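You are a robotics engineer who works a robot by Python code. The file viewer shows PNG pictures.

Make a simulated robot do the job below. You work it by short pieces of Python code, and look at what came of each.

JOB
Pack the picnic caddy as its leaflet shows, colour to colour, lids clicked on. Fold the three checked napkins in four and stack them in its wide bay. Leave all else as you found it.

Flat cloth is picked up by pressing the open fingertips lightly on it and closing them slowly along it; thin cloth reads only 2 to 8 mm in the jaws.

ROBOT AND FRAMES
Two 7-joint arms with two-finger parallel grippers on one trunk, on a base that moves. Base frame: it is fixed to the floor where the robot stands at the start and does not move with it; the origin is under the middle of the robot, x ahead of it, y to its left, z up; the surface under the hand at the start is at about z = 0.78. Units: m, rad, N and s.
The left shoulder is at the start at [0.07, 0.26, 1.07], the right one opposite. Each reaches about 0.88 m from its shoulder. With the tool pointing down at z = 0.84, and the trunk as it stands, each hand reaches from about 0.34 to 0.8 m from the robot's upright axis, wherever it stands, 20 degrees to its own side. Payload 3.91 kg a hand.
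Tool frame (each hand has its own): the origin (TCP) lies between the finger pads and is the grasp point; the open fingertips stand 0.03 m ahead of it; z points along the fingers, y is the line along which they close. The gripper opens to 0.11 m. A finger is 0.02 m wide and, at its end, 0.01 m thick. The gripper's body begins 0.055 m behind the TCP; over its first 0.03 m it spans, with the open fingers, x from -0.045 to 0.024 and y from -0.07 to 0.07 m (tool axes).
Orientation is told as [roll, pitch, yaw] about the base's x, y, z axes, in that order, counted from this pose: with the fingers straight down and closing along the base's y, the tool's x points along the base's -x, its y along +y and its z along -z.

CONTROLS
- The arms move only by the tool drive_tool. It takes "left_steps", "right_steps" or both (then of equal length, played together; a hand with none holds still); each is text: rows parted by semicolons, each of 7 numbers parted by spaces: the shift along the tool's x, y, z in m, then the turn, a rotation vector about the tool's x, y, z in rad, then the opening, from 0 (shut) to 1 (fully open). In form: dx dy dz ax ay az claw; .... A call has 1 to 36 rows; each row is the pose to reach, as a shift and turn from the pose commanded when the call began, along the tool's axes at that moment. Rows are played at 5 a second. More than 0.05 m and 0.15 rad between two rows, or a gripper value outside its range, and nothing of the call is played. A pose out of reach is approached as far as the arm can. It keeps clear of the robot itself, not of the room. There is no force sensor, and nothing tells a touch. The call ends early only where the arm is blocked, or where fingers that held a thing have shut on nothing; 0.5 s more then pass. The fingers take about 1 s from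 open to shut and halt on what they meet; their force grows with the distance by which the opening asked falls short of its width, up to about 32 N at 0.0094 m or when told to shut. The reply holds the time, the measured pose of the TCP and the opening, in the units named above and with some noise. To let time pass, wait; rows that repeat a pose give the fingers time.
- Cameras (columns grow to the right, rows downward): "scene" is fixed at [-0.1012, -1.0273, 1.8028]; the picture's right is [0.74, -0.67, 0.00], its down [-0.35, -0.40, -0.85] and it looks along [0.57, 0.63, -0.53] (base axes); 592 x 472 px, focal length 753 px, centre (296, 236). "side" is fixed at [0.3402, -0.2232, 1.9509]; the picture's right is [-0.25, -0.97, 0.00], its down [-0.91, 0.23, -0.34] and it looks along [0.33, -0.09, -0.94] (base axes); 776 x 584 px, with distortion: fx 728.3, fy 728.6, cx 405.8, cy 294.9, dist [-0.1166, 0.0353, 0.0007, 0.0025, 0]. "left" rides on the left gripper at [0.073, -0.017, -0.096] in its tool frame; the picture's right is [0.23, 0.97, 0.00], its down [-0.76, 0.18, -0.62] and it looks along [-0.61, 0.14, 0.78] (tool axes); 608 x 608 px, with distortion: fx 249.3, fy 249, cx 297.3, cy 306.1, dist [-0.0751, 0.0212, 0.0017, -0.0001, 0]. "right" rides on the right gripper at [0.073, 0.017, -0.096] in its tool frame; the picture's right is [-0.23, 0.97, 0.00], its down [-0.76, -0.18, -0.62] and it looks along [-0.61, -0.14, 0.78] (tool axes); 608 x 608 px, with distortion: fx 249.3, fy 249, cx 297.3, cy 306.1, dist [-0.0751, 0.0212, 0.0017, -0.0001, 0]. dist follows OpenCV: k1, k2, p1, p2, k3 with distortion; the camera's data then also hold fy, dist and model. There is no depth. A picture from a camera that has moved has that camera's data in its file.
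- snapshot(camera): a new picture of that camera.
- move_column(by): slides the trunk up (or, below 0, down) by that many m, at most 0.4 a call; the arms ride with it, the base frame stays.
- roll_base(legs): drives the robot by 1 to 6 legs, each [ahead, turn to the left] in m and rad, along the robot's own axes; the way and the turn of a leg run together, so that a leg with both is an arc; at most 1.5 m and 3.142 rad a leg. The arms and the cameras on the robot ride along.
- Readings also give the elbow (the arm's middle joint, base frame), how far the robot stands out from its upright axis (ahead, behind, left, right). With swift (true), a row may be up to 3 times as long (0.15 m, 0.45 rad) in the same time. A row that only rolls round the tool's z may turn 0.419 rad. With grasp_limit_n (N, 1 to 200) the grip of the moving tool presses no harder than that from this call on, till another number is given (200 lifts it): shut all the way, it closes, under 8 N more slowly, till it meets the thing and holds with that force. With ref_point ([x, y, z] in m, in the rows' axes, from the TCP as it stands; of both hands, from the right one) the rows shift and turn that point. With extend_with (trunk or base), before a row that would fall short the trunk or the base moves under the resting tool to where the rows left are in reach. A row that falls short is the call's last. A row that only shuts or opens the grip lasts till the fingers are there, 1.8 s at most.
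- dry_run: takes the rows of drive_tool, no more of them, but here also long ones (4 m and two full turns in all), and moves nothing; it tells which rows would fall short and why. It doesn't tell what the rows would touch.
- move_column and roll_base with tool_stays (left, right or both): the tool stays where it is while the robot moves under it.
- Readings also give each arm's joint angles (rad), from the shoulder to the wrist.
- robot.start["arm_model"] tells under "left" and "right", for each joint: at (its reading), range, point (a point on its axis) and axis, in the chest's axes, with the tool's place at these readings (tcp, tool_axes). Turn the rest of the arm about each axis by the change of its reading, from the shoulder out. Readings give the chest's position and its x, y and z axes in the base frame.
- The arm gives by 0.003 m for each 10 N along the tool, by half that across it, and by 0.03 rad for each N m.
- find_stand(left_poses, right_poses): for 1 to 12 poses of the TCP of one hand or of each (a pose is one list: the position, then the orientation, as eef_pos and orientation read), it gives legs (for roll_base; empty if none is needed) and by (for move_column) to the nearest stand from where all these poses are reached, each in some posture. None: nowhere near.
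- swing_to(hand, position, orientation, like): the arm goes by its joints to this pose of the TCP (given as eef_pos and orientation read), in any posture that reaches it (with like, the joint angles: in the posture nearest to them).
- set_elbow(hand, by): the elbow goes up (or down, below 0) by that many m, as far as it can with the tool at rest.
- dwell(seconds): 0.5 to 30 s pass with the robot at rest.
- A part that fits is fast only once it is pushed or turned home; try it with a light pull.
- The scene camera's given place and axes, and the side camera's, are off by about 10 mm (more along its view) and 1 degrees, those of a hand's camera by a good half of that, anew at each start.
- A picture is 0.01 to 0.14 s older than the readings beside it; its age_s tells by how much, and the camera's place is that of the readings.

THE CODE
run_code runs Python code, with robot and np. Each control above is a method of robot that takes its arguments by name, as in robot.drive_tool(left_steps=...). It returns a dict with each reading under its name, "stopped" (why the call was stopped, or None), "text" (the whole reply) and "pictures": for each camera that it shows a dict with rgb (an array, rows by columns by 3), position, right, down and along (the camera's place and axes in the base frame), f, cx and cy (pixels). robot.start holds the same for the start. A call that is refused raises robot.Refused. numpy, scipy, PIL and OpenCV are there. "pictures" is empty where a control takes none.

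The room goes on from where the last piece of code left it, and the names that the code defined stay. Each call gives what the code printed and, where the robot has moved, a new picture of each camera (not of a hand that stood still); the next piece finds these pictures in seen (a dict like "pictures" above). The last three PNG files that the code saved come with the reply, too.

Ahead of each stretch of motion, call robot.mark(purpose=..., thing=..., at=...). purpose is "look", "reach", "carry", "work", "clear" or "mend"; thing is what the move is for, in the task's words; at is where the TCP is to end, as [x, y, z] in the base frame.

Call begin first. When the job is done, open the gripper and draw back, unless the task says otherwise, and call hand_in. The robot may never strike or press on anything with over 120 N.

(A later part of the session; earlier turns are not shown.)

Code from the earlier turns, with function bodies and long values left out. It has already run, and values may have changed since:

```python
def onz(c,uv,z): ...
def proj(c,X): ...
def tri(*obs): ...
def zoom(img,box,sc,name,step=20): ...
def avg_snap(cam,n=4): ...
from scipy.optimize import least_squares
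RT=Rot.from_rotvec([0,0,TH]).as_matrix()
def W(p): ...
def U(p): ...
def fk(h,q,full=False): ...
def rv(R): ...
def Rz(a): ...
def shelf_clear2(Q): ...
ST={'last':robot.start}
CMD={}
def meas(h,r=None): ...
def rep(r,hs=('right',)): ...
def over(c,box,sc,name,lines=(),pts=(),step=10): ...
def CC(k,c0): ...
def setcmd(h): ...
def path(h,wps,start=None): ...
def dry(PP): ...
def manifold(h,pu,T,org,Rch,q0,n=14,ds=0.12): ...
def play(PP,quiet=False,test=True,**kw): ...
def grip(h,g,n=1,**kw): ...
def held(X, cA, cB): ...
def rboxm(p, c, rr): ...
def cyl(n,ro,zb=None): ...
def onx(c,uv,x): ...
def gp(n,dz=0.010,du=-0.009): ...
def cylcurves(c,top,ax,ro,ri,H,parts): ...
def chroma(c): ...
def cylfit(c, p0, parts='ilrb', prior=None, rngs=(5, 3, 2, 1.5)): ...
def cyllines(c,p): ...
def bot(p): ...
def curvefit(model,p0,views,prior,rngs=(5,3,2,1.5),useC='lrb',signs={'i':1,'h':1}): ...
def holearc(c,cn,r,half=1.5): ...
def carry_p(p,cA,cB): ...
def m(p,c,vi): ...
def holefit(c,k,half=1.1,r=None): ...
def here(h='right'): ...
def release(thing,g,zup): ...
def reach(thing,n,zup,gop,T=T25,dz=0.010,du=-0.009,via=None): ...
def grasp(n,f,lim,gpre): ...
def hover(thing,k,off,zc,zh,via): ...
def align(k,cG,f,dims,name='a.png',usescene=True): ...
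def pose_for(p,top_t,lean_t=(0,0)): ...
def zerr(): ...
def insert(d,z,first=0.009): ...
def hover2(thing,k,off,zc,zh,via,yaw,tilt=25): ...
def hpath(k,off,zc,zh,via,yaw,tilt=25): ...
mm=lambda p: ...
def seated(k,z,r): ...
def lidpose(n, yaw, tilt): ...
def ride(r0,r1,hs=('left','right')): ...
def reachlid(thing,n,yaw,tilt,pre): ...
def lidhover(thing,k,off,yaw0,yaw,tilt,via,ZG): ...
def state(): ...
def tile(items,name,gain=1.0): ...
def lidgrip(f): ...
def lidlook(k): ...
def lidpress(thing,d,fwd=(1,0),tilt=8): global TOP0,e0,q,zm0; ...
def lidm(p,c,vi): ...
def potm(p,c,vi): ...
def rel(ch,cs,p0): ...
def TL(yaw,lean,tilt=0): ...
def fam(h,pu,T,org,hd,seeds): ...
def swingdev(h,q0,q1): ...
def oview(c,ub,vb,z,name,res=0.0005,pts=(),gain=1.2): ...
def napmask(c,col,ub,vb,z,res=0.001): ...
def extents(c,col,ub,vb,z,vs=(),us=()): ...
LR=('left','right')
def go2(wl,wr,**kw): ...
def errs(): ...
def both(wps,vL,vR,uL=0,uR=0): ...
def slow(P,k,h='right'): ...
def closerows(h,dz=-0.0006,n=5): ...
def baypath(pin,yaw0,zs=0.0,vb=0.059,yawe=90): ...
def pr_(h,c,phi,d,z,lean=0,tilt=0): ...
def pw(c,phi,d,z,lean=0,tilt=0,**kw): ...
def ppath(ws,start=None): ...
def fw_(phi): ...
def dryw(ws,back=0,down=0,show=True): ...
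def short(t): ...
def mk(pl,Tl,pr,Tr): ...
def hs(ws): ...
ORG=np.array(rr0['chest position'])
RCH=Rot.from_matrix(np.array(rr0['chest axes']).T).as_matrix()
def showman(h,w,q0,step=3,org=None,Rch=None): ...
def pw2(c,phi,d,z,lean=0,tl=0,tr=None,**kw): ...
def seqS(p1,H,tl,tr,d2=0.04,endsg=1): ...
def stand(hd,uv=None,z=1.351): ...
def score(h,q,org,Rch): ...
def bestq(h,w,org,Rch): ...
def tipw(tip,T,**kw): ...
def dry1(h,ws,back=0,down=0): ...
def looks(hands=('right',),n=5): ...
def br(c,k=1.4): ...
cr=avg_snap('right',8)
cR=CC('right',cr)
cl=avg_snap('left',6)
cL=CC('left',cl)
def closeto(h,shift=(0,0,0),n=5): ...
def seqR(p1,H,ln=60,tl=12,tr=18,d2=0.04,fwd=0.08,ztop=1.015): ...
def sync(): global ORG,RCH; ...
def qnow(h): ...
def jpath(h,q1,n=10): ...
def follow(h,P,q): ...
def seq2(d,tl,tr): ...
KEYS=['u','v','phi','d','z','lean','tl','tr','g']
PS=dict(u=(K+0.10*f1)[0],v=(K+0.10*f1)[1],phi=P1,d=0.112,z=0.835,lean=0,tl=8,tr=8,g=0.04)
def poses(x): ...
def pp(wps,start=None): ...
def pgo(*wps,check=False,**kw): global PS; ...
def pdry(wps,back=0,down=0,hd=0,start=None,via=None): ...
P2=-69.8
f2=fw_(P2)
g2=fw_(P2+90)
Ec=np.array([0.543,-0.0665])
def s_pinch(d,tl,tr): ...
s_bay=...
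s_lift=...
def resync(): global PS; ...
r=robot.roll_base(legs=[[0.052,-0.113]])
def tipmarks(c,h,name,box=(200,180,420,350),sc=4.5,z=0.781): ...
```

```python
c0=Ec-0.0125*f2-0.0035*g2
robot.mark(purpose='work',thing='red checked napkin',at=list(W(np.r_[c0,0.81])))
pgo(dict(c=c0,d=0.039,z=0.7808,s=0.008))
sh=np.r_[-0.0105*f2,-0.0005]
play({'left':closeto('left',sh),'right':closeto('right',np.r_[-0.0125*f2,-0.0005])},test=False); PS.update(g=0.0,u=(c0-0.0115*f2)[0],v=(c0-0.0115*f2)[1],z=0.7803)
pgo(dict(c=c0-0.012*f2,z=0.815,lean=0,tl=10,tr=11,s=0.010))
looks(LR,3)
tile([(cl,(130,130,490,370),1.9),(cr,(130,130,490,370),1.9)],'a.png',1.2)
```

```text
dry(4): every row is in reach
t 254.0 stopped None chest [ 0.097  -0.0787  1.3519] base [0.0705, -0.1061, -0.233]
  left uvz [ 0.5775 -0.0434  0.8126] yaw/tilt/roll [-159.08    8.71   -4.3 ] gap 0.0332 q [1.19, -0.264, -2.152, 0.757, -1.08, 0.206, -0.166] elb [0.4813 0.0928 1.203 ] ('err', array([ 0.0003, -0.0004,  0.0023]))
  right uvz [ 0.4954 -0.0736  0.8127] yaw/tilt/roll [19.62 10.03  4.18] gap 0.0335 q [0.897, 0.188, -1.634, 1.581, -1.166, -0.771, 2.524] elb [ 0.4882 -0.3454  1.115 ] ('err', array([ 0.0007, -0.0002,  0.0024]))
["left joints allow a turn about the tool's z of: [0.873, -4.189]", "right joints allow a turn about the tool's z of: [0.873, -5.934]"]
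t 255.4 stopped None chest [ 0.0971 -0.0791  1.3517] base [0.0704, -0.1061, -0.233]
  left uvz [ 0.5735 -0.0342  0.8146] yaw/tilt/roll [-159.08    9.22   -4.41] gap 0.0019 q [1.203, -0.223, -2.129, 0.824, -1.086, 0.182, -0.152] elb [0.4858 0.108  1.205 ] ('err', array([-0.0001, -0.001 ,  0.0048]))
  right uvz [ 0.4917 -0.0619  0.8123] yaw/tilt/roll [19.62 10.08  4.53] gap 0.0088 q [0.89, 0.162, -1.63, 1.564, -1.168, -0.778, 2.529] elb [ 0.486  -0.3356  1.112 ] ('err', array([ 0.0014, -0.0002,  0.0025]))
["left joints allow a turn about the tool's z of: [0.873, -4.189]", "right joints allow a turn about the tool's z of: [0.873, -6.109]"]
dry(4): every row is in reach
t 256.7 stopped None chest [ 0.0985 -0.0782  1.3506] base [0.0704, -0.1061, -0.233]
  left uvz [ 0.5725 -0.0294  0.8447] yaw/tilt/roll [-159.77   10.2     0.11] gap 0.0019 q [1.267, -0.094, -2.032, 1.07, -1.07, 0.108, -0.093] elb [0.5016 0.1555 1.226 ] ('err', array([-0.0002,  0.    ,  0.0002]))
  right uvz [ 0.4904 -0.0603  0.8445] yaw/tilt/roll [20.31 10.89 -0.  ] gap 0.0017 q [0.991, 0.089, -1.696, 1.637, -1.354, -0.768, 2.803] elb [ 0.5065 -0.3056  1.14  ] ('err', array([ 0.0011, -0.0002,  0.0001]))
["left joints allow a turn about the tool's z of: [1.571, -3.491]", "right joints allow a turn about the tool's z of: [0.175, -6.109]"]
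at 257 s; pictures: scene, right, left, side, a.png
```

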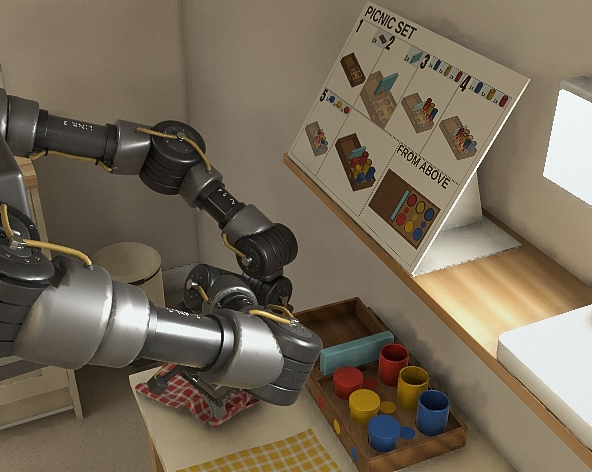

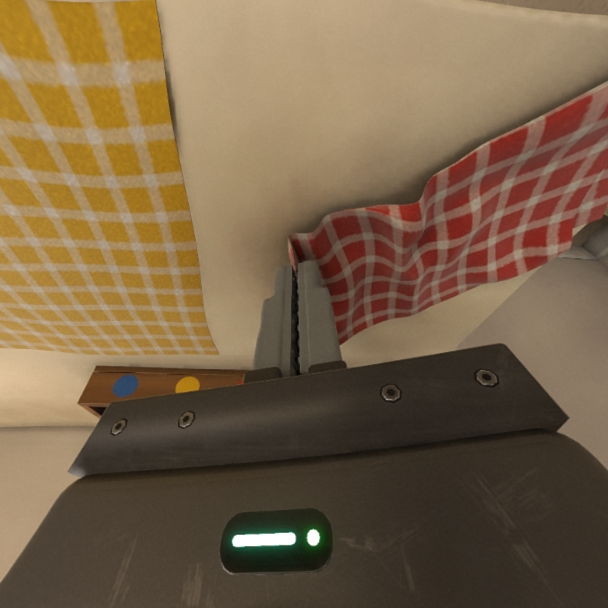

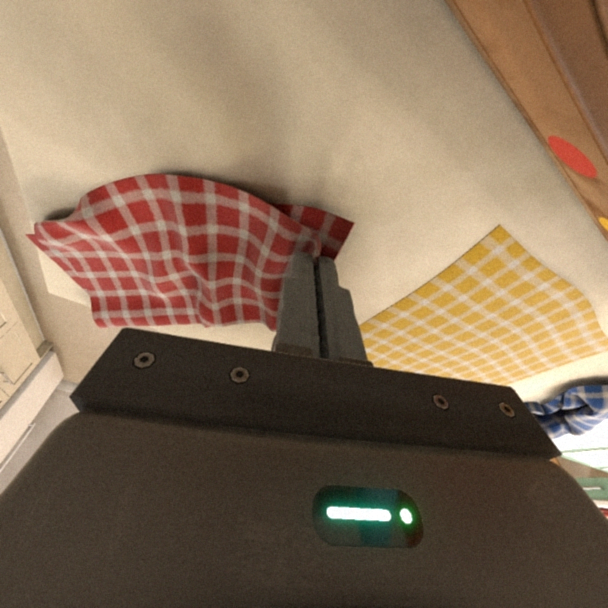

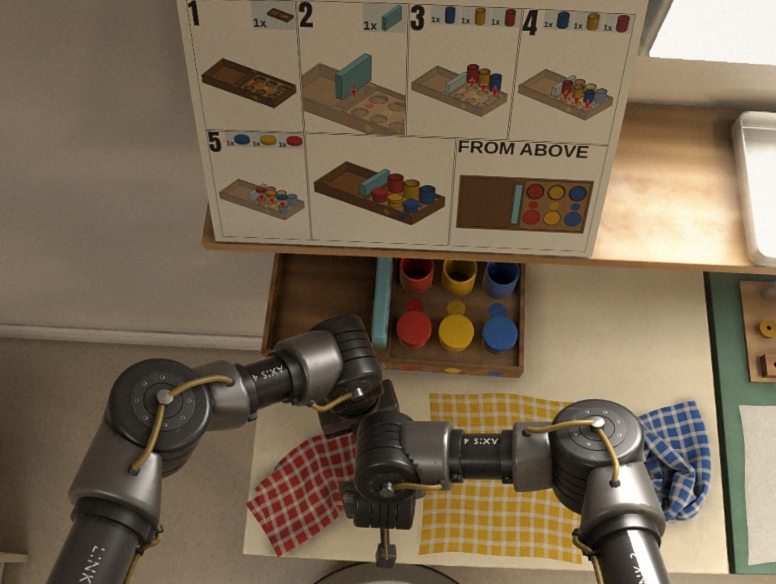

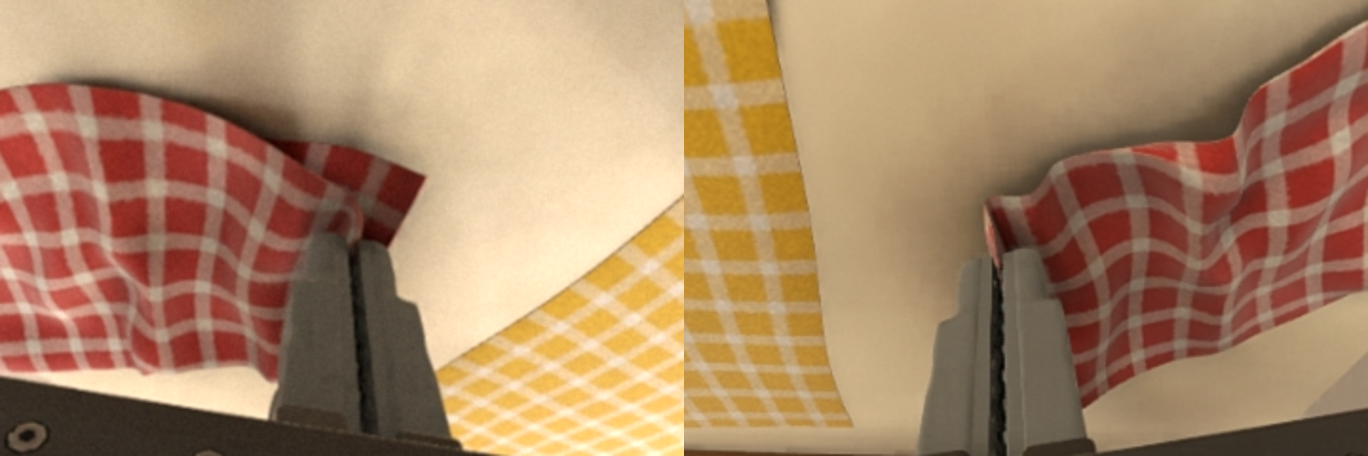

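```python
print(PS)
c1=np.array([PS['u'],PS['v']])
for tl,tr in ((1,20),(1,17),(2,15),(0,22)):
    print(tl,tr,pdry([dict(c=c1-0.005*f2,z=0.788,lean=-1,tl=tl,tr=tr),dict(g=0.04),dict(z=0.781)]+s_lift+s_bay))
zoom(br(cl,1.2),(240,170,400,300),7,'a.png',10)
zoom(br(cr,1.2),(250,190,400,320),7,'b.png',10)
print(U(onz(cL,np.array((354,223.5)),0.781)))
```

```text
{'u': np.float64(0.5312554685448775), 'v': np.float64(-0.044715464638885746), 'phi': -69.8, 'd': 0.039, 'z': 0.815, 'lean': 0, 'tl': 10, 'tr': 11, 'g': 0.0}
1 20 (36/49) OK
1 17 (36/49) OK
2 15 (36/49) OK
0 22 (36/50) OK
[ 0.5896 -0.0477  0.781 ]
at 257 s; pictures: scene, side, a.png, b.png
```

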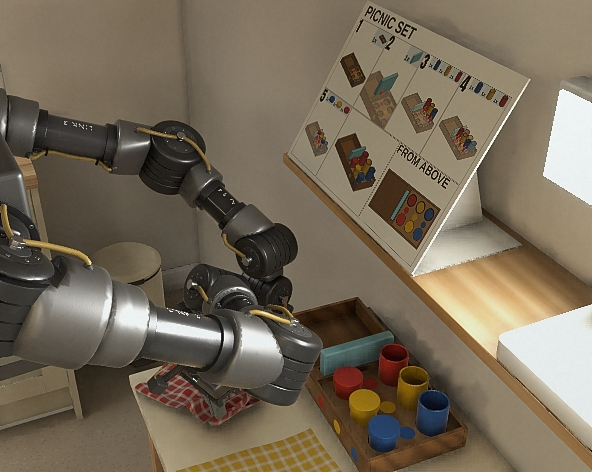

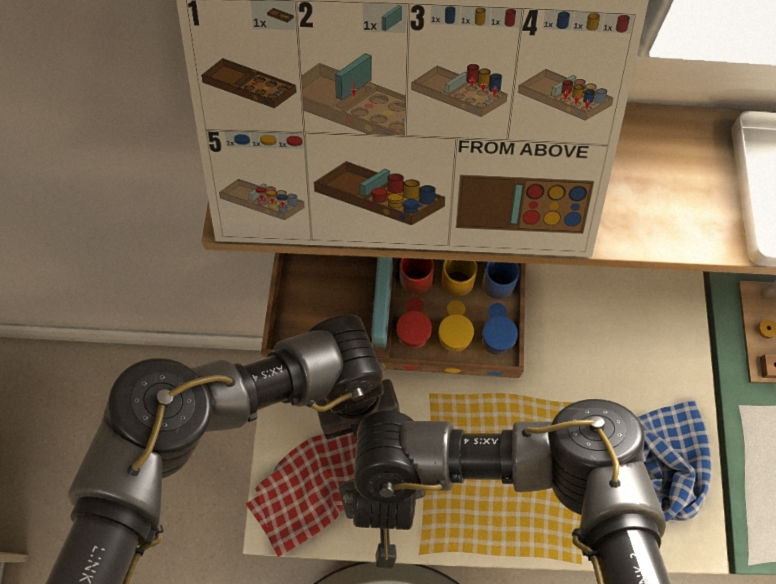

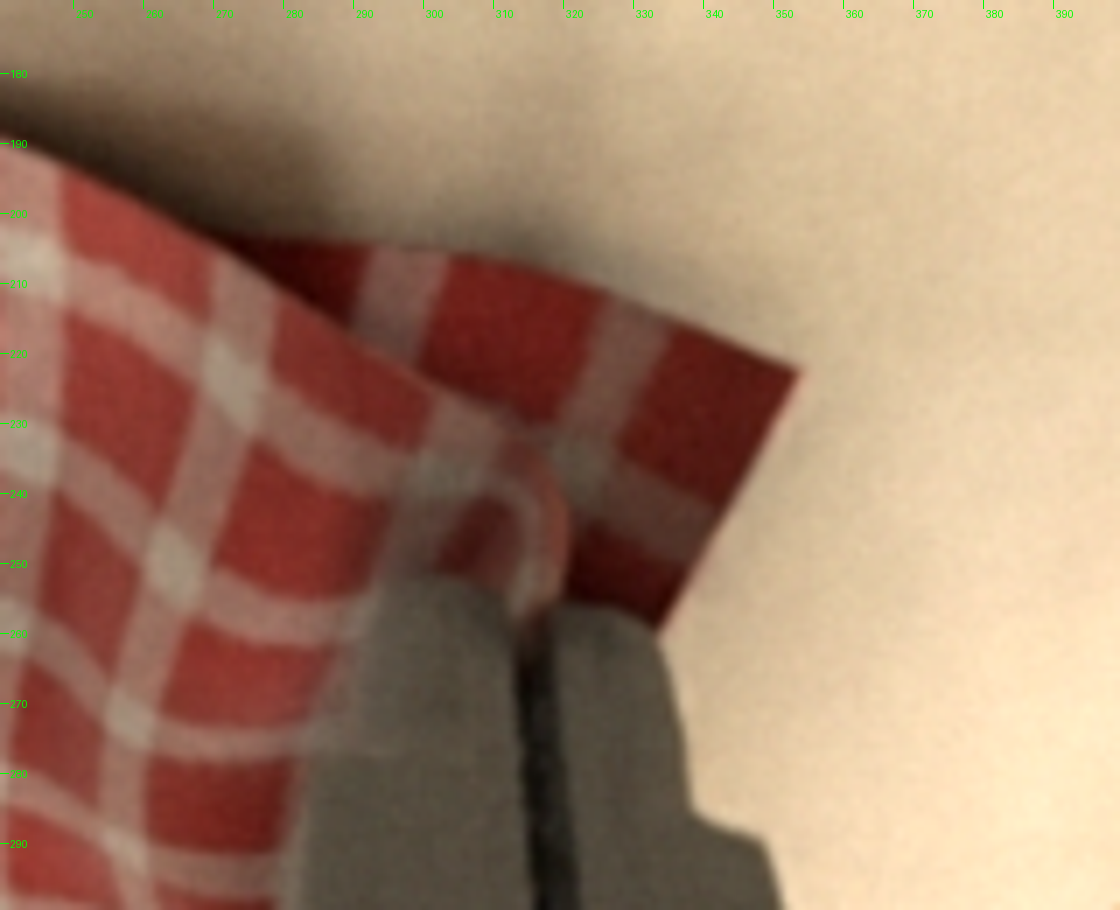

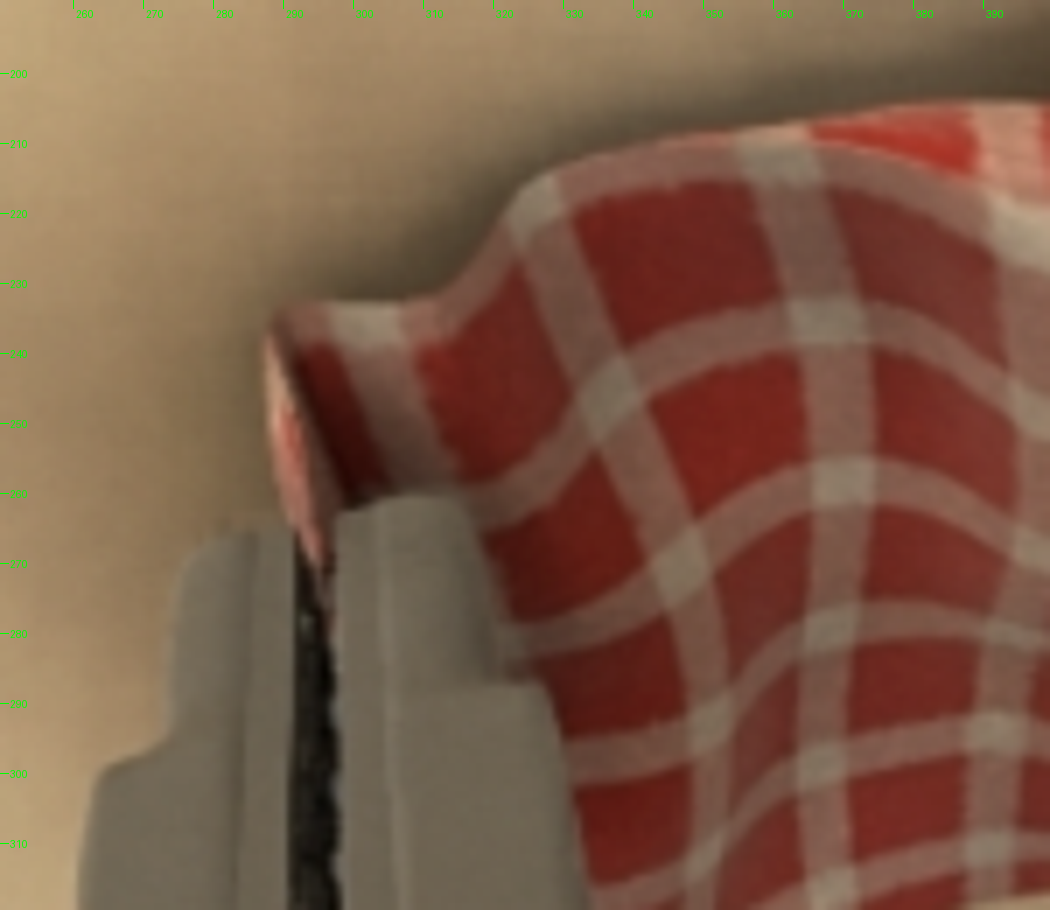

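```python
robot.mark(purpose='mend',thing='red checked napkin',at=list(W(np.r_[c1,0.83])))
pgo(dict(c=c1+0.004*f2,z=0.791,lean=-1,tl=3,tr=15,s=0.012),dict(g=0.042,n=3),dict(c=c1-0.008*f2,z=0.805,tl=1,tr=17,s=0.01),check=True)
looks(LR,3)
tipmarks(cL,'left','a.png'); tipmarks(cR,'right','b.png')
```

```text
rows 9 bad [] margin 0.28 shelf 0.070 elbow z 1.20
rows 9 bad [] margin 0.19 shelf 0.132 elbow z 1.12
dry(9): every row is in reach
t 259.5 stopped None chest [ 0.0985 -0.0788  1.3506] base [0.0704, -0.1061, -0.233]
  left uvz [ 0.5656 -0.0244  0.8352] yaw/tilt/roll [-159.66    0.92   -0.97] gap 0.0418 q [1.26, -0.082, -2.054, 1.21, -1.059, -0.12, 0.026] elb [0.5009 0.1605 1.222 ] ('err', array([-0.0002, -0.0004,  0.0002]))
  right uvz [ 0.4845 -0.0546  0.8335] yaw/tilt/roll [20.02 16.9   1.09] gap 0.0417 q [0.944, 0.108, -1.723, 1.672, -1.257, -0.918, 2.758] elb [ 0.4958 -0.3145  1.124 ] ('err', array([ 0.0006, -0.0004, -0.0002]))
["left joints allow a turn about the tool's z of: [0.873, -3.316]", "right joints allow a turn about the tool's z of: [0.524, -2.967]"]
at 260 s; pictures: scene, right, left, side, a.png, b.png
```

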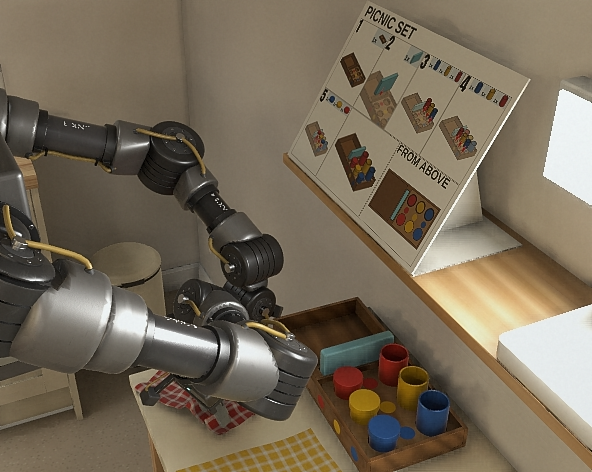

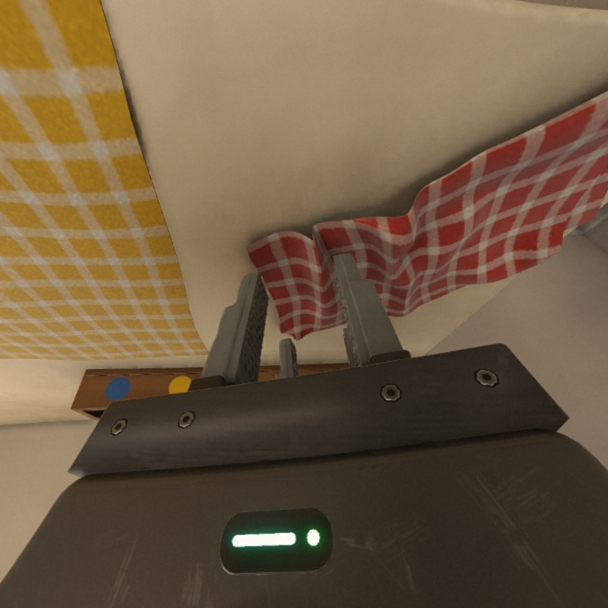

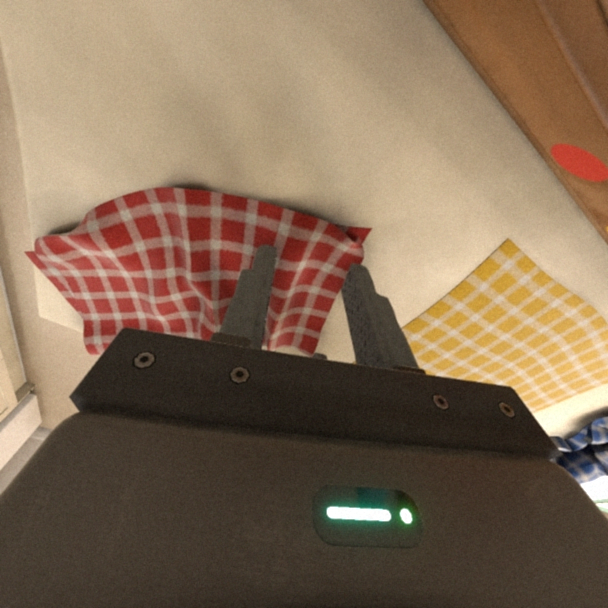

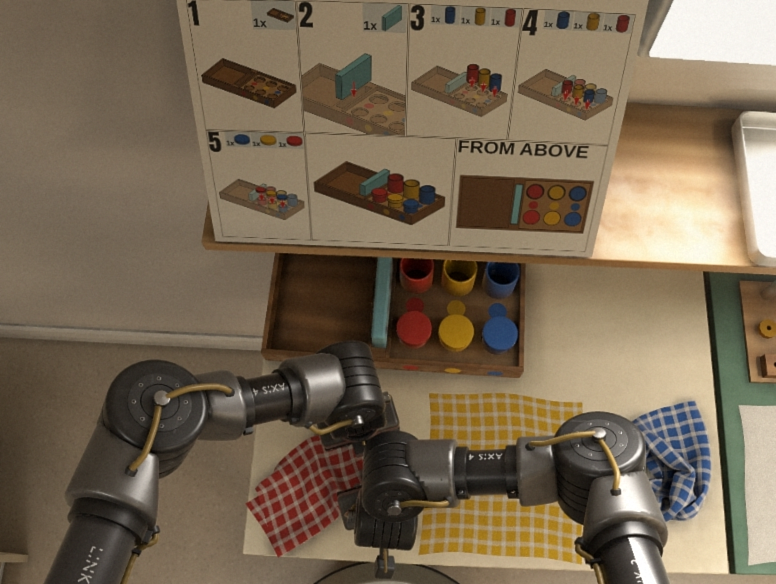

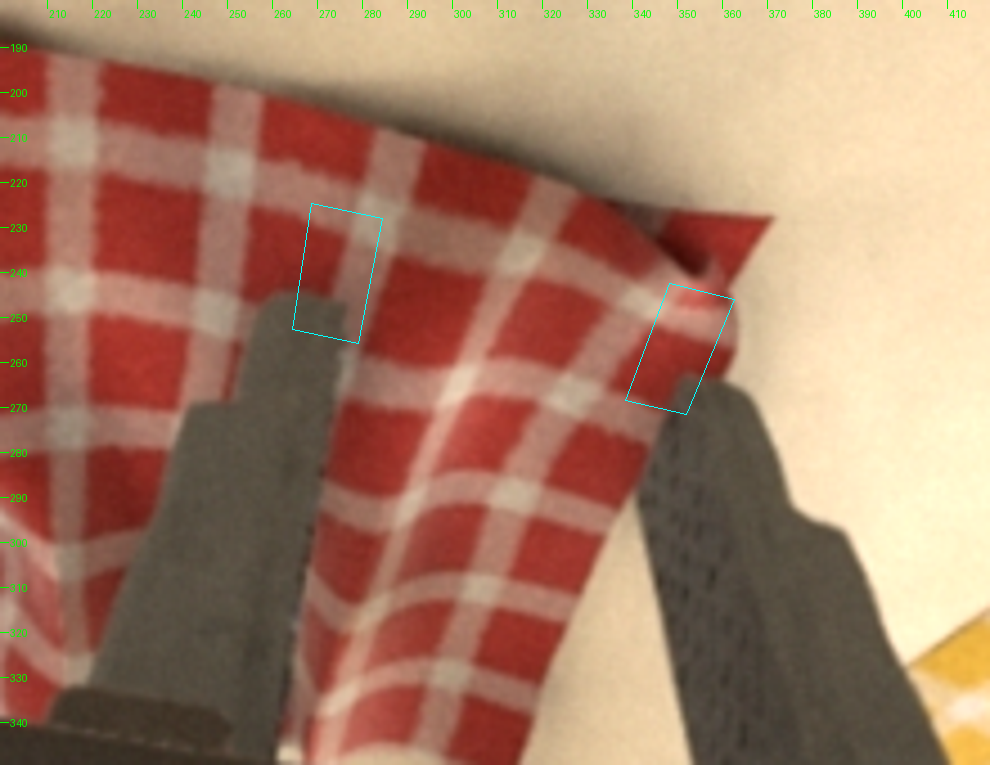

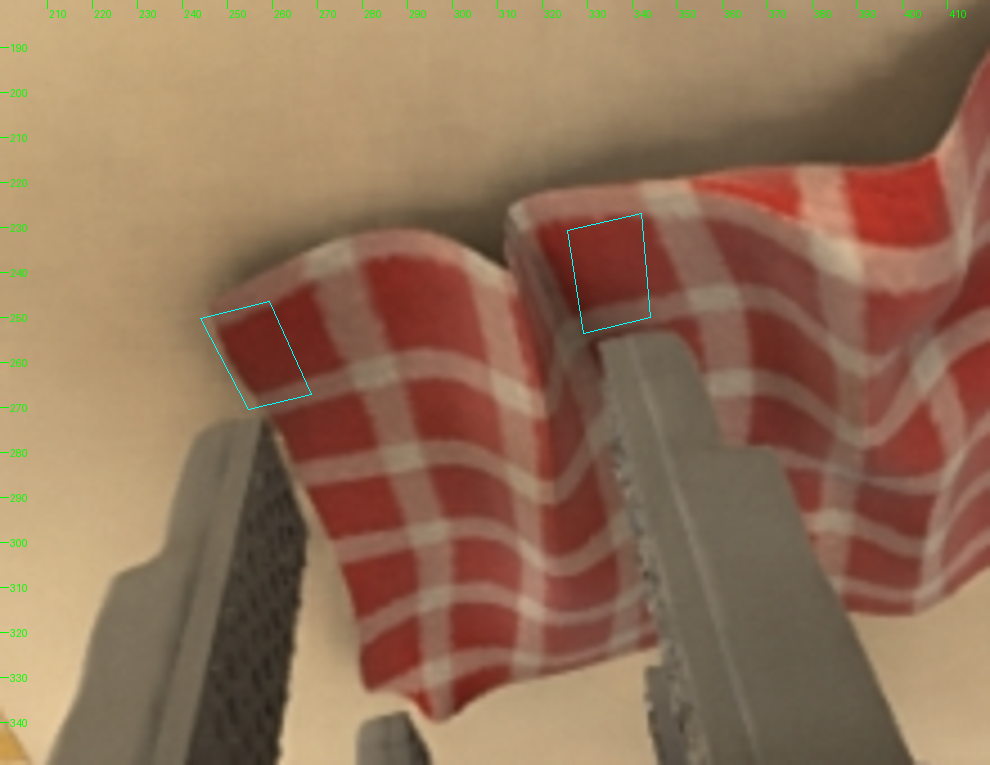

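```python
def sg(X): X=np.array(X); return np.array([(X[:2]-Ec)@f2,(X[:2]-Ec)@g2,X[2]]).round(4)
for a in [(371.5,227.5),(361,243),(348,226.5)]: print('bottom',sg(U(onz(cL,np.array(a,float),0.7805))))
# stripes' crossings seen by both hands
for nm,a,b in [('x11',(341,245),(296,331)),('x12',(326.5,268),(296.5,314)),('x13',(314,289),(294,297.5)),('x14',(305.5,311),(289,281)),('x15',(299.5,329.5),(283,262)),('edge3',(335,296),(274.5,301)),('edge4',(326,315),(265.5,284)),('edge5',(319,335),(257,268))]:
    X,e=tri((cL,np.array(a,float)),(cR,np.array(b,float))); print(nm,sg(U(X)),e)
for z in (0.783,0.79,0.796): print('crease end',sg(U(onz(cR,np.array((245.5,247.)),z))))
for h in LR:
    p,R=meas(h); print(h,sg(U(p+0.03*R[:,2])))
```

```text
bottom [-0.0005  0.0583  0.7805]
bottom [-0.003   0.0468  0.7805]
bottom [-0.0149  0.0553  0.7805]
x11 [-0.0144  0.0454  0.7884] [0.0027, 0.0027]
x12 [-0.0187  0.0252  0.7841] [0.0014, 0.0014]
x13 [-0.0217  0.0048  0.7819] [0.0017, 0.0017]
x14 [-0.0228 -0.0167  0.7828] [0.0016, 0.0016]
x15 [-0.0234 -0.0369  0.7835] [0.0012, 0.0012]
edge3 [-0.0056  0.0029  0.7827] [0.0011, 0.0011]
edge4 [-0.0056 -0.0179  0.7816] [0.0017, 0.0017]
edge5 [-0.0061 -0.0382  0.7847] [0.0014, 0.0014]
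crease end [-0.0036 -0.0555  0.783 ]
crease end [-0.0061 -0.061   0.79  ]
crease end [-0.0082 -0.0658  0.796 ]
left [-0.0322  0.0353  0.8052]
right [-0.0319 -0.0421  0.8048]
at 260 s; pictures: none, as the robot has not moved
```

```python
def at(s,t,z): return np.r_[Ec+s*f2+t*g2,z]
TLf=lambda lean,tilt: Rz(np.radians(P2))@TL(-90,lean,tilt)
TRf=lambda lean,tilt: Rz(np.radians(P2))@TL(90,lean,tilt)
robot.mark(purpose='work',thing='red checked napkin',at=list(W(at(-0.03,0,0.81))))
wl=[tipw(at(-0.010,0.040,0.800),TLf(-1,1),g=0.033,v=0.012,r=0.004),tipw(at(-0.010,0.040,0.7865),TLf(-1,1),v=0.008,r=0.003),tipw(at(-0.027,0.040,0.7855),TLf(-1,1),v=0.008,r=0.002),tipw(at(-0.028,0.040,0.779),TLf(-1,1),v=0.005)]
wr=[tipw(at(-0.0165,-0.041,0.800),TRf(-1,17),g=0.034,v=0.012,r=0.004),tipw(at(-0.0165,-0.041,0.782),TRf(-1,17),v=0.006)]
go2(wl,wr)
looks(LR,2)
tile([(cl,(230,180,410,320),3.6),(cr,(210,180,390,320),3.6)],'a.png',1.2)
```

```text
dry(7): every row is in reach
t 261.4 stopped None chest [ 0.0971 -0.079   1.3516] base [0.0704, -0.1061, -0.233]
  left uvz [ 0.5711 -0.028   0.8113] yaw/tilt/roll [-159.66    0.8    -0.97] gap 0.0326 q [1.21, -0.12, -2.082, 1.082, -1.018, -0.098, -0.042] elb [0.493  0.1463 1.206 ] ('err', array([-0.0004, -0.0013,  0.0023]))
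  right uvz [ 0.4911 -0.0693  0.813 ] yaw/tilt/roll [20.02 17.07  0.8 ] gap 0.0342 q [0.932, 0.152, -1.765, 1.637, -1.117, -0.913, 2.632] elb [ 0.4929 -0.3312  1.121 ] ('err', array([ 0.0004, -0.0006,  0.0023]))
["left joints allow a turn about the tool's z of: [3.316, -4.363]", "right joints allow a turn about the tool's z of: [2.443, -3.142]"]
at 261 s; pictures: scene, right, left, side, a.png
```

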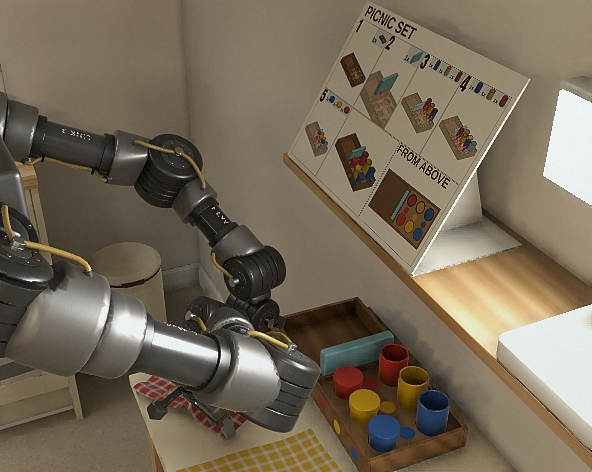

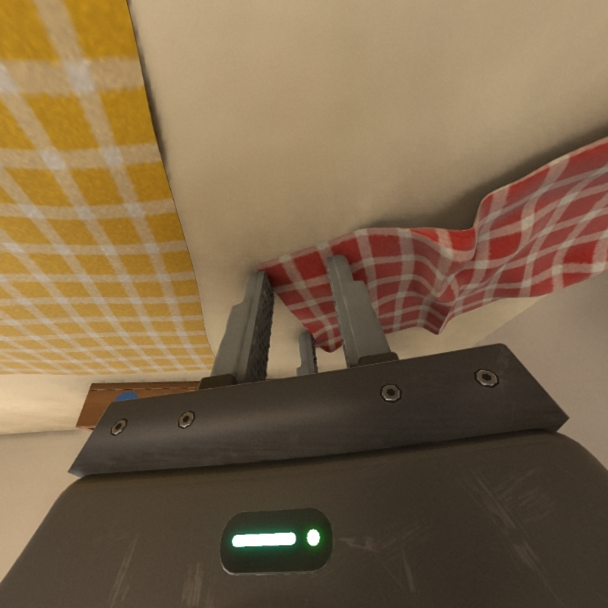

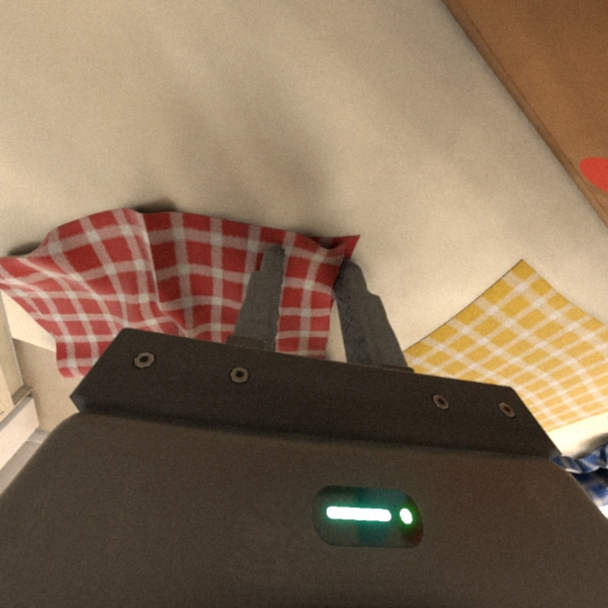

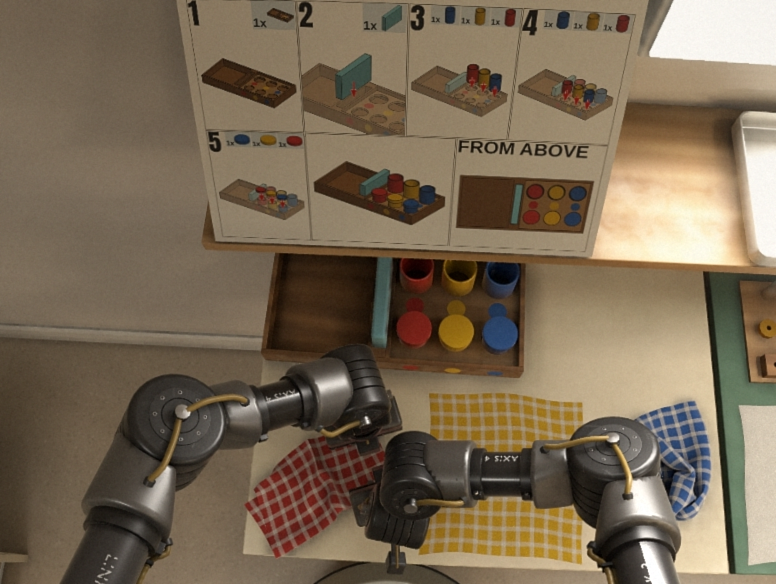

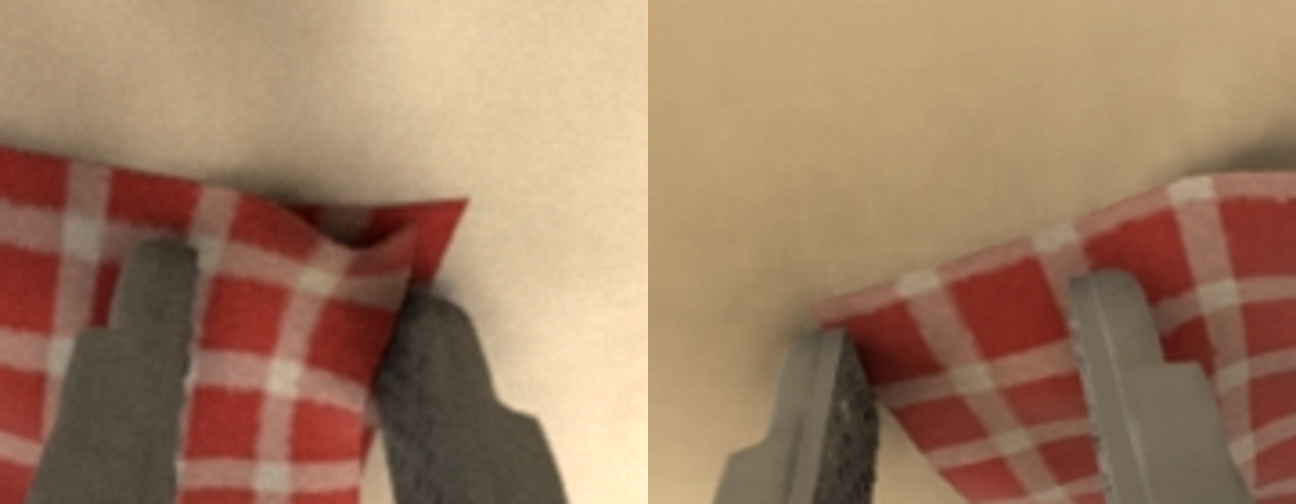

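```python
play({'left':closeto('left',np.r_[-0.0135*f2,-0.0005]),'right':closeto('right',np.r_[-0.016*f2,-0.0005])},test=False)
wl=[tipw(at(-0.038,0.040,0.817),TLf(0,3),v=0.01)]; wr=[tipw(at(-0.034,-0.041,0.818),TRf(0,16),v=0.01)]
go2(wl,wr)
looks(LR,3)
tile([(cl,(200,170,410,320),3.2),(cr,(230,170,440,320),3.2)],'a.png',1.2)
```

```text
t 262.8 stopped None chest [ 0.0969 -0.0789  1.3513] base [0.0704, -0.1061, -0.235]
  left uvz [ 0.5664 -0.0167  0.8118] yaw/tilt/roll [-159.77    0.69   -0.92] gap 0.0019 q [1.215, -0.082, -2.077, 1.14, -1.016, -0.124, -0.033] elb [0.4946 0.1605 1.207 ] ('err', array([-0.0005, -0.0026,  0.0033]))
  right uvz [ 0.4862 -0.0545  0.8129] yaw/tilt/roll [20.02 17.3   0.8 ] gap 0.0019 q [0.922, 0.113, -1.756, 1.611, -1.134, -0.925, 2.648] elb [ 0.4901 -0.3164  1.117 ] ('err', array([ 0.001 , -0.0009,  0.0027]))
["left joints allow a turn about the tool's z of: [3.316, -4.363]", "right joints allow a turn about the tool's z of: [2.443, -3.142]"]
dry(5): every row is in reach
t 264.2 stopped None chest [ 0.0985 -0.0785  1.3503] base [0.0704, -0.1061, -0.233]
  left uvz [ 0.5686 -0.0175  0.8471] yaw/tilt/roll [-159.88    2.92    0.  ] gap 0.0019 q [1.278, -0.042, -2.021, 1.239, -1.068, -0.089, 0.002] elb [0.5044 0.1754 1.229 ] ('err', array([-0.0003, -0.0011,  0.0001]))
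  right uvz [ 0.4854 -0.0517  0.8461] yaw/tilt/roll [20.31 15.93  0.23] gap 0.0 q [0.99, 0.075, -1.74, 1.682, -1.328, -0.867, 2.854] elb [ 0.5049 -0.3009  1.138 ] ('err', array([ 0.0004, -0.0001, -0.0007]))
["left joints allow a turn about the tool's z of: [1.396, -3.316]", "right joints allow a turn about the tool's z of: [0.175, -3.142]"]
at 264 s; pictures: scene, right, left, side, a.png
```

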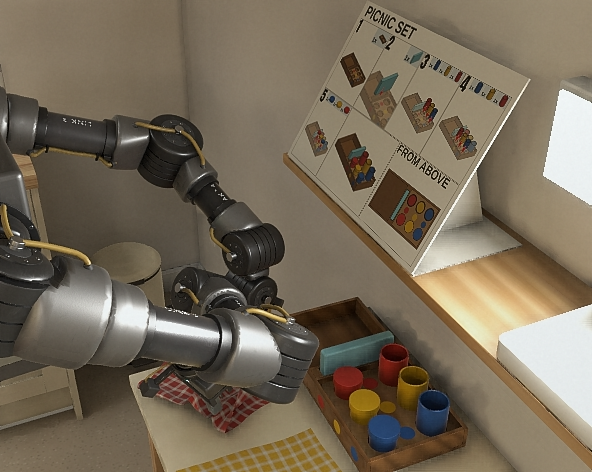

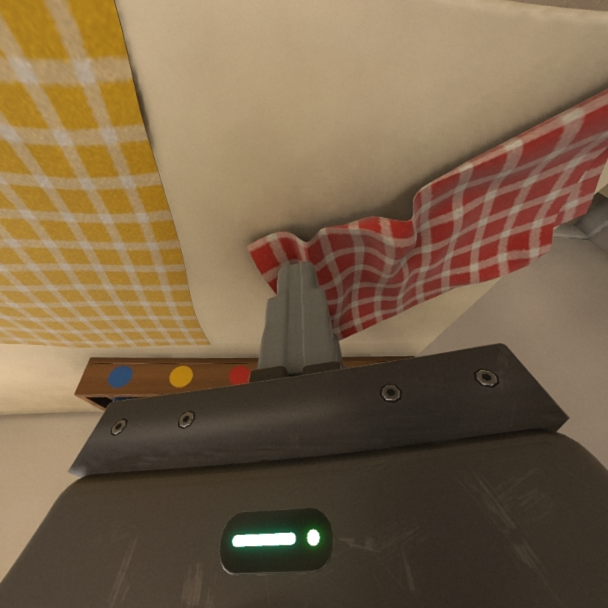

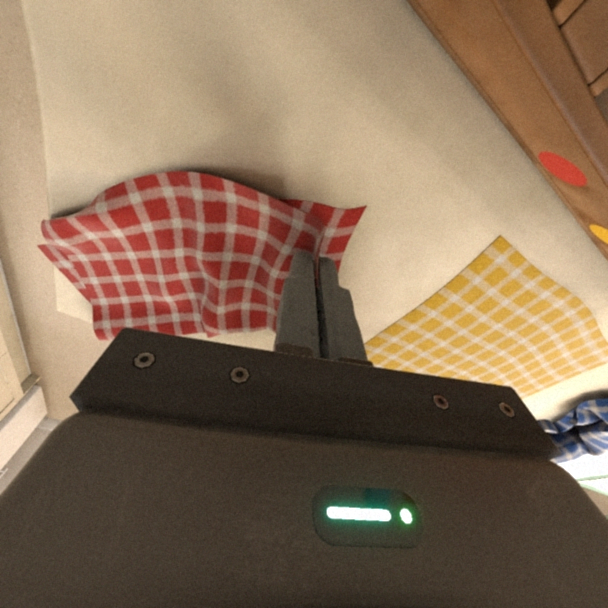

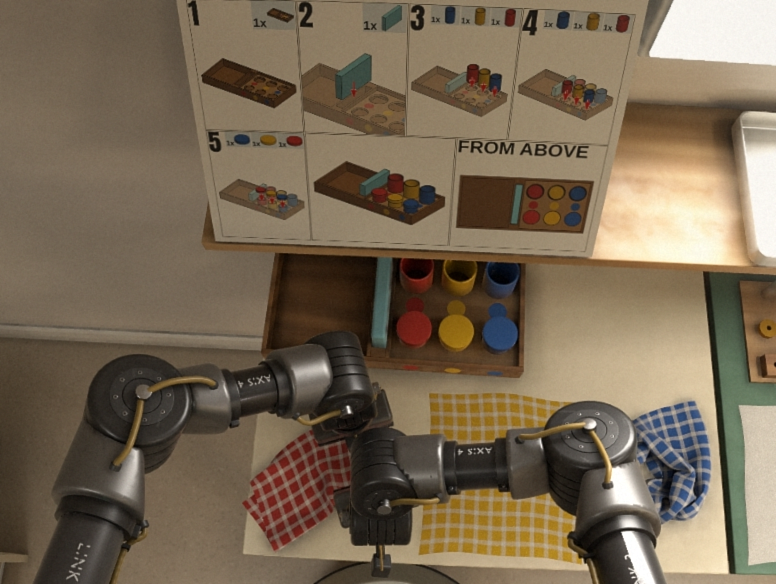

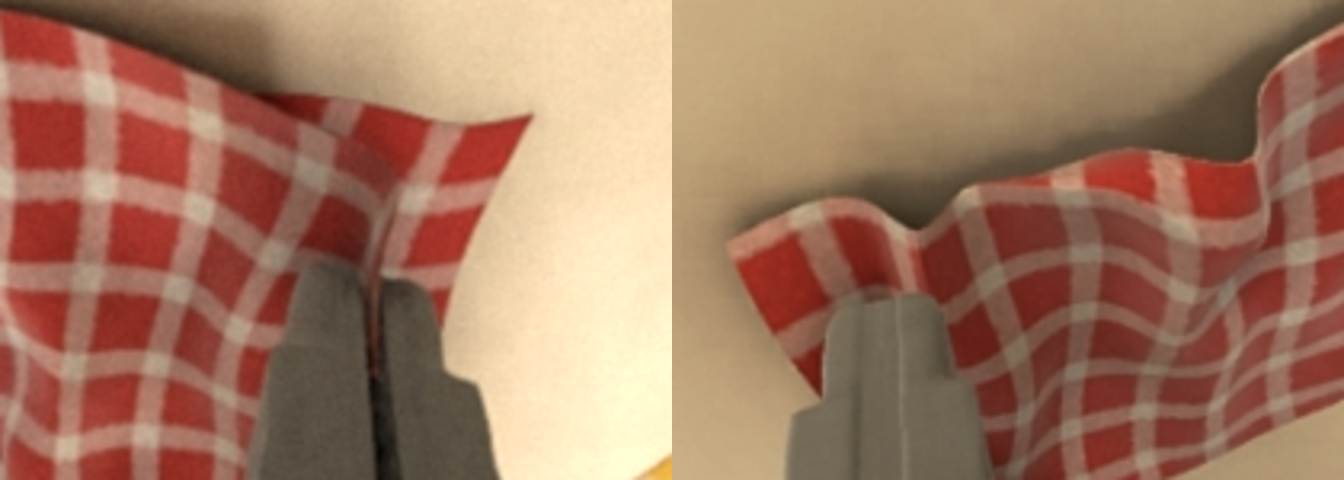

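```python
cl=avg_snap('left',8); cL=CC('left',cl); cc=avg_snap('scene',8); cC=CC('scene',cc)
zoom(br(cl,1.3),(250,180,390,300),8,'a.png',10)
zoom(br(cc,1.5),(190,375,280,445),11,'b.png',10)
for z in (0.781,0.795,0.81): print(z,sg(U(onz(cL,np.array((366.5,205.5)),z))),proj(cC,onz(cL,np.array((366.5,205.5)),z)))
```

```text
0.781 [-0.0093  0.0704  0.781 ] [269.9342 400.084 ]
0.795 [-0.0138  0.0744  0.795 ] [269.7871 392.3917]
0.81 [-0.0186  0.0786  0.81  ] [269.6289 384.122 ]
at 264 s; pictures: a.png, b.png
```

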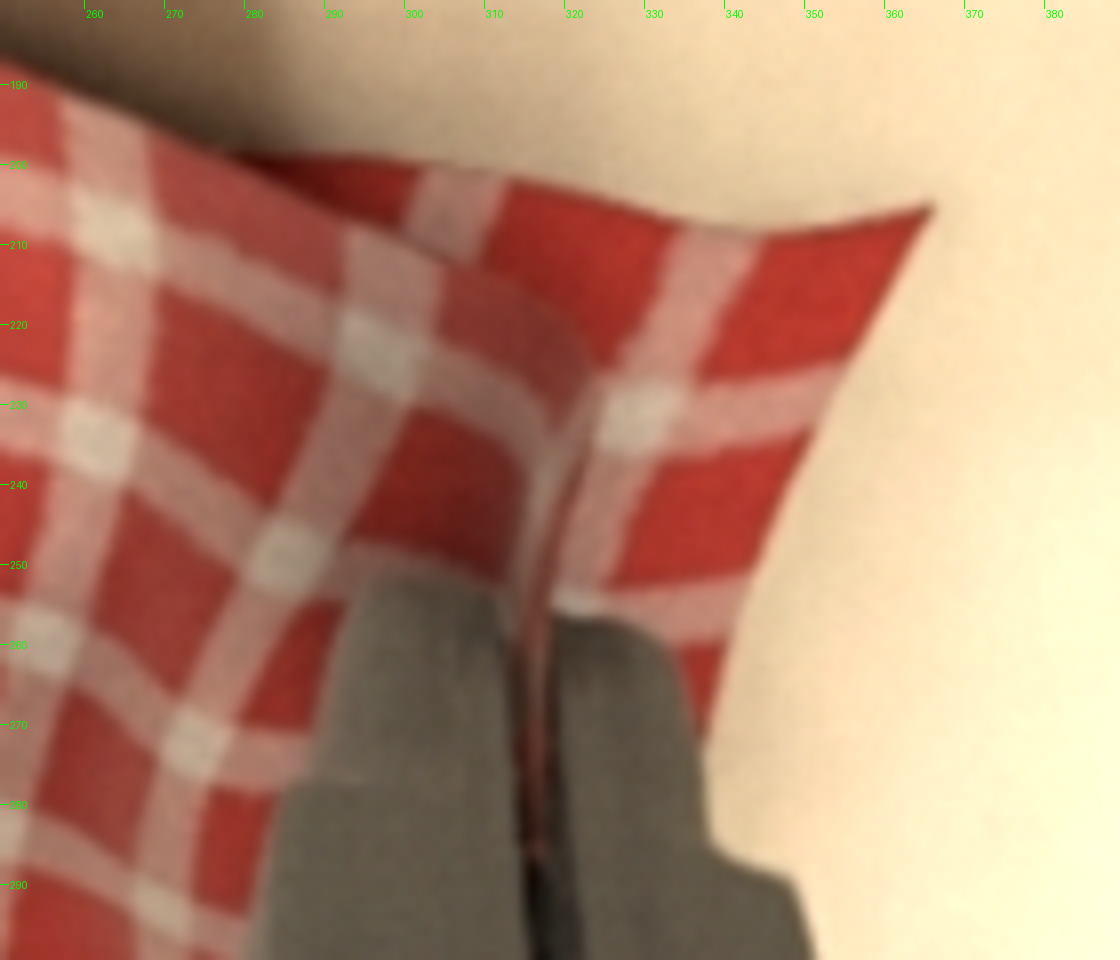

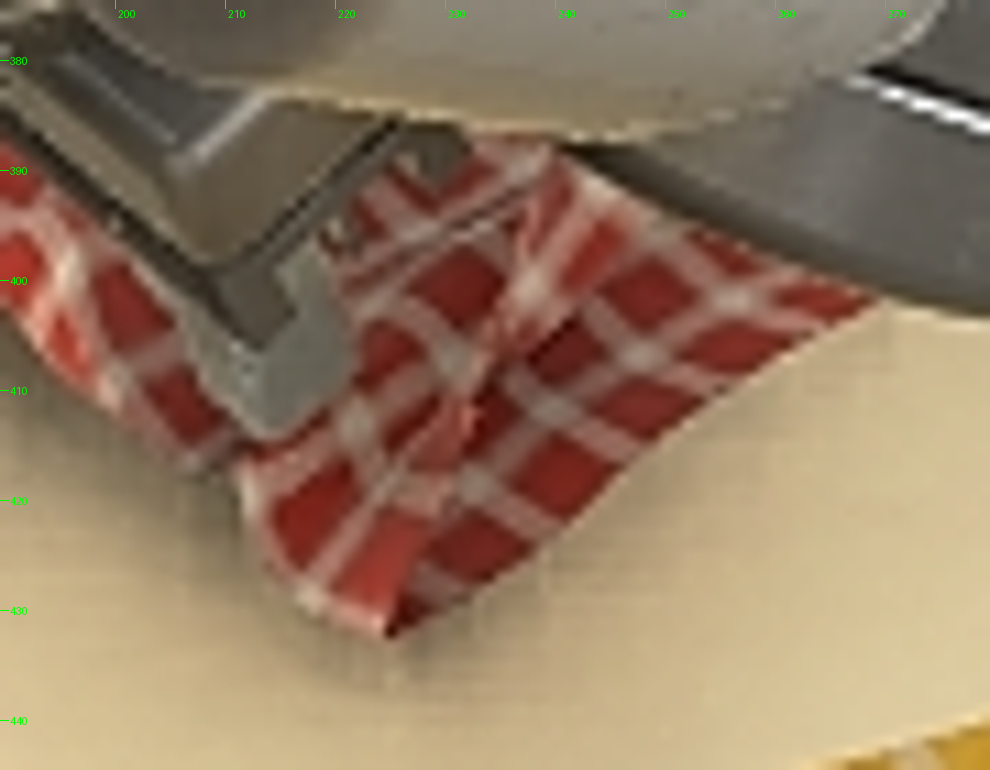

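```python
robot.mark(purpose='mend',thing='red checked napkin',at=list(W(at(-0.06,0,0.86))))
wl=[tipw(at(-0.027,0.041,0.792),TLf(-4,3),v=0.012),dict(g=0.03,n=2),tipw(at(-0.05,0.042,0.835),TLf(0,8),g=0.052,v=0.02)]
wr=[tipw(at(-0.05,-0.043,0.832),TRf(0,12),g=0.052,v=0.02)]
print(dry({'left':path('left',wl),'right':path('right',wr)}))
go2(wl,wr); resync(); PS['g']=0.052
looks(LR,4)
oview(cL,(0.37,0.65),(-0.12,0.18),0.783,'a.png',res=0.0003,gain=1.1)
oview(cR,(0.37,0.65),(-0.12,0.18),0.783,'b.png',res=0.0003,gain=1.2)
```

```text
dry(9): every row is in reach
True
dry(9): every row is in reach
t 266.5 stopped None chest [ 0.0985 -0.0783  1.3512] base [0.0704, -0.1061, -0.233]
  left uvz [ 0.5694 -0.0042  0.8652] yaw/tilt/roll [-160.      8.08    0.  ] gap 0.0517 q [1.314, -0.003, -2.009, 1.244, -1.086, 0.031, -0.035] elb [0.5079 0.1902 1.243 ] ('err', array([ 0.0003, -0.0006,  0.0005]))
  right uvz [ 0.4805 -0.0374  0.861 ] yaw/tilt/roll [20.31 12.2   0.  ] gap 0.0517 q [1.094, 0.0, -1.826, 1.669, -1.325, -0.709, 2.962] elb [ 0.5204 -0.2715  1.171 ] ('err', array([ 0.001 , -0.0008, -0.0003]))
["left joints allow a turn about the tool's z of: [3.316, -3.142]", "right joints allow a turn about the tool's z of: [0.0, -6.283]"]
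{'u': 0.526, 'v': -0.0204, 'phi': -69.7857, 'd': 0.0421, 'z': 0.8336, 'lean': 0.0002, 'tl': 8.033, 'tr': 12.2736, 'g': 0.042} res 0.0019
at 267 s; pictures: scene, right, left, side, a.png, b.png
```

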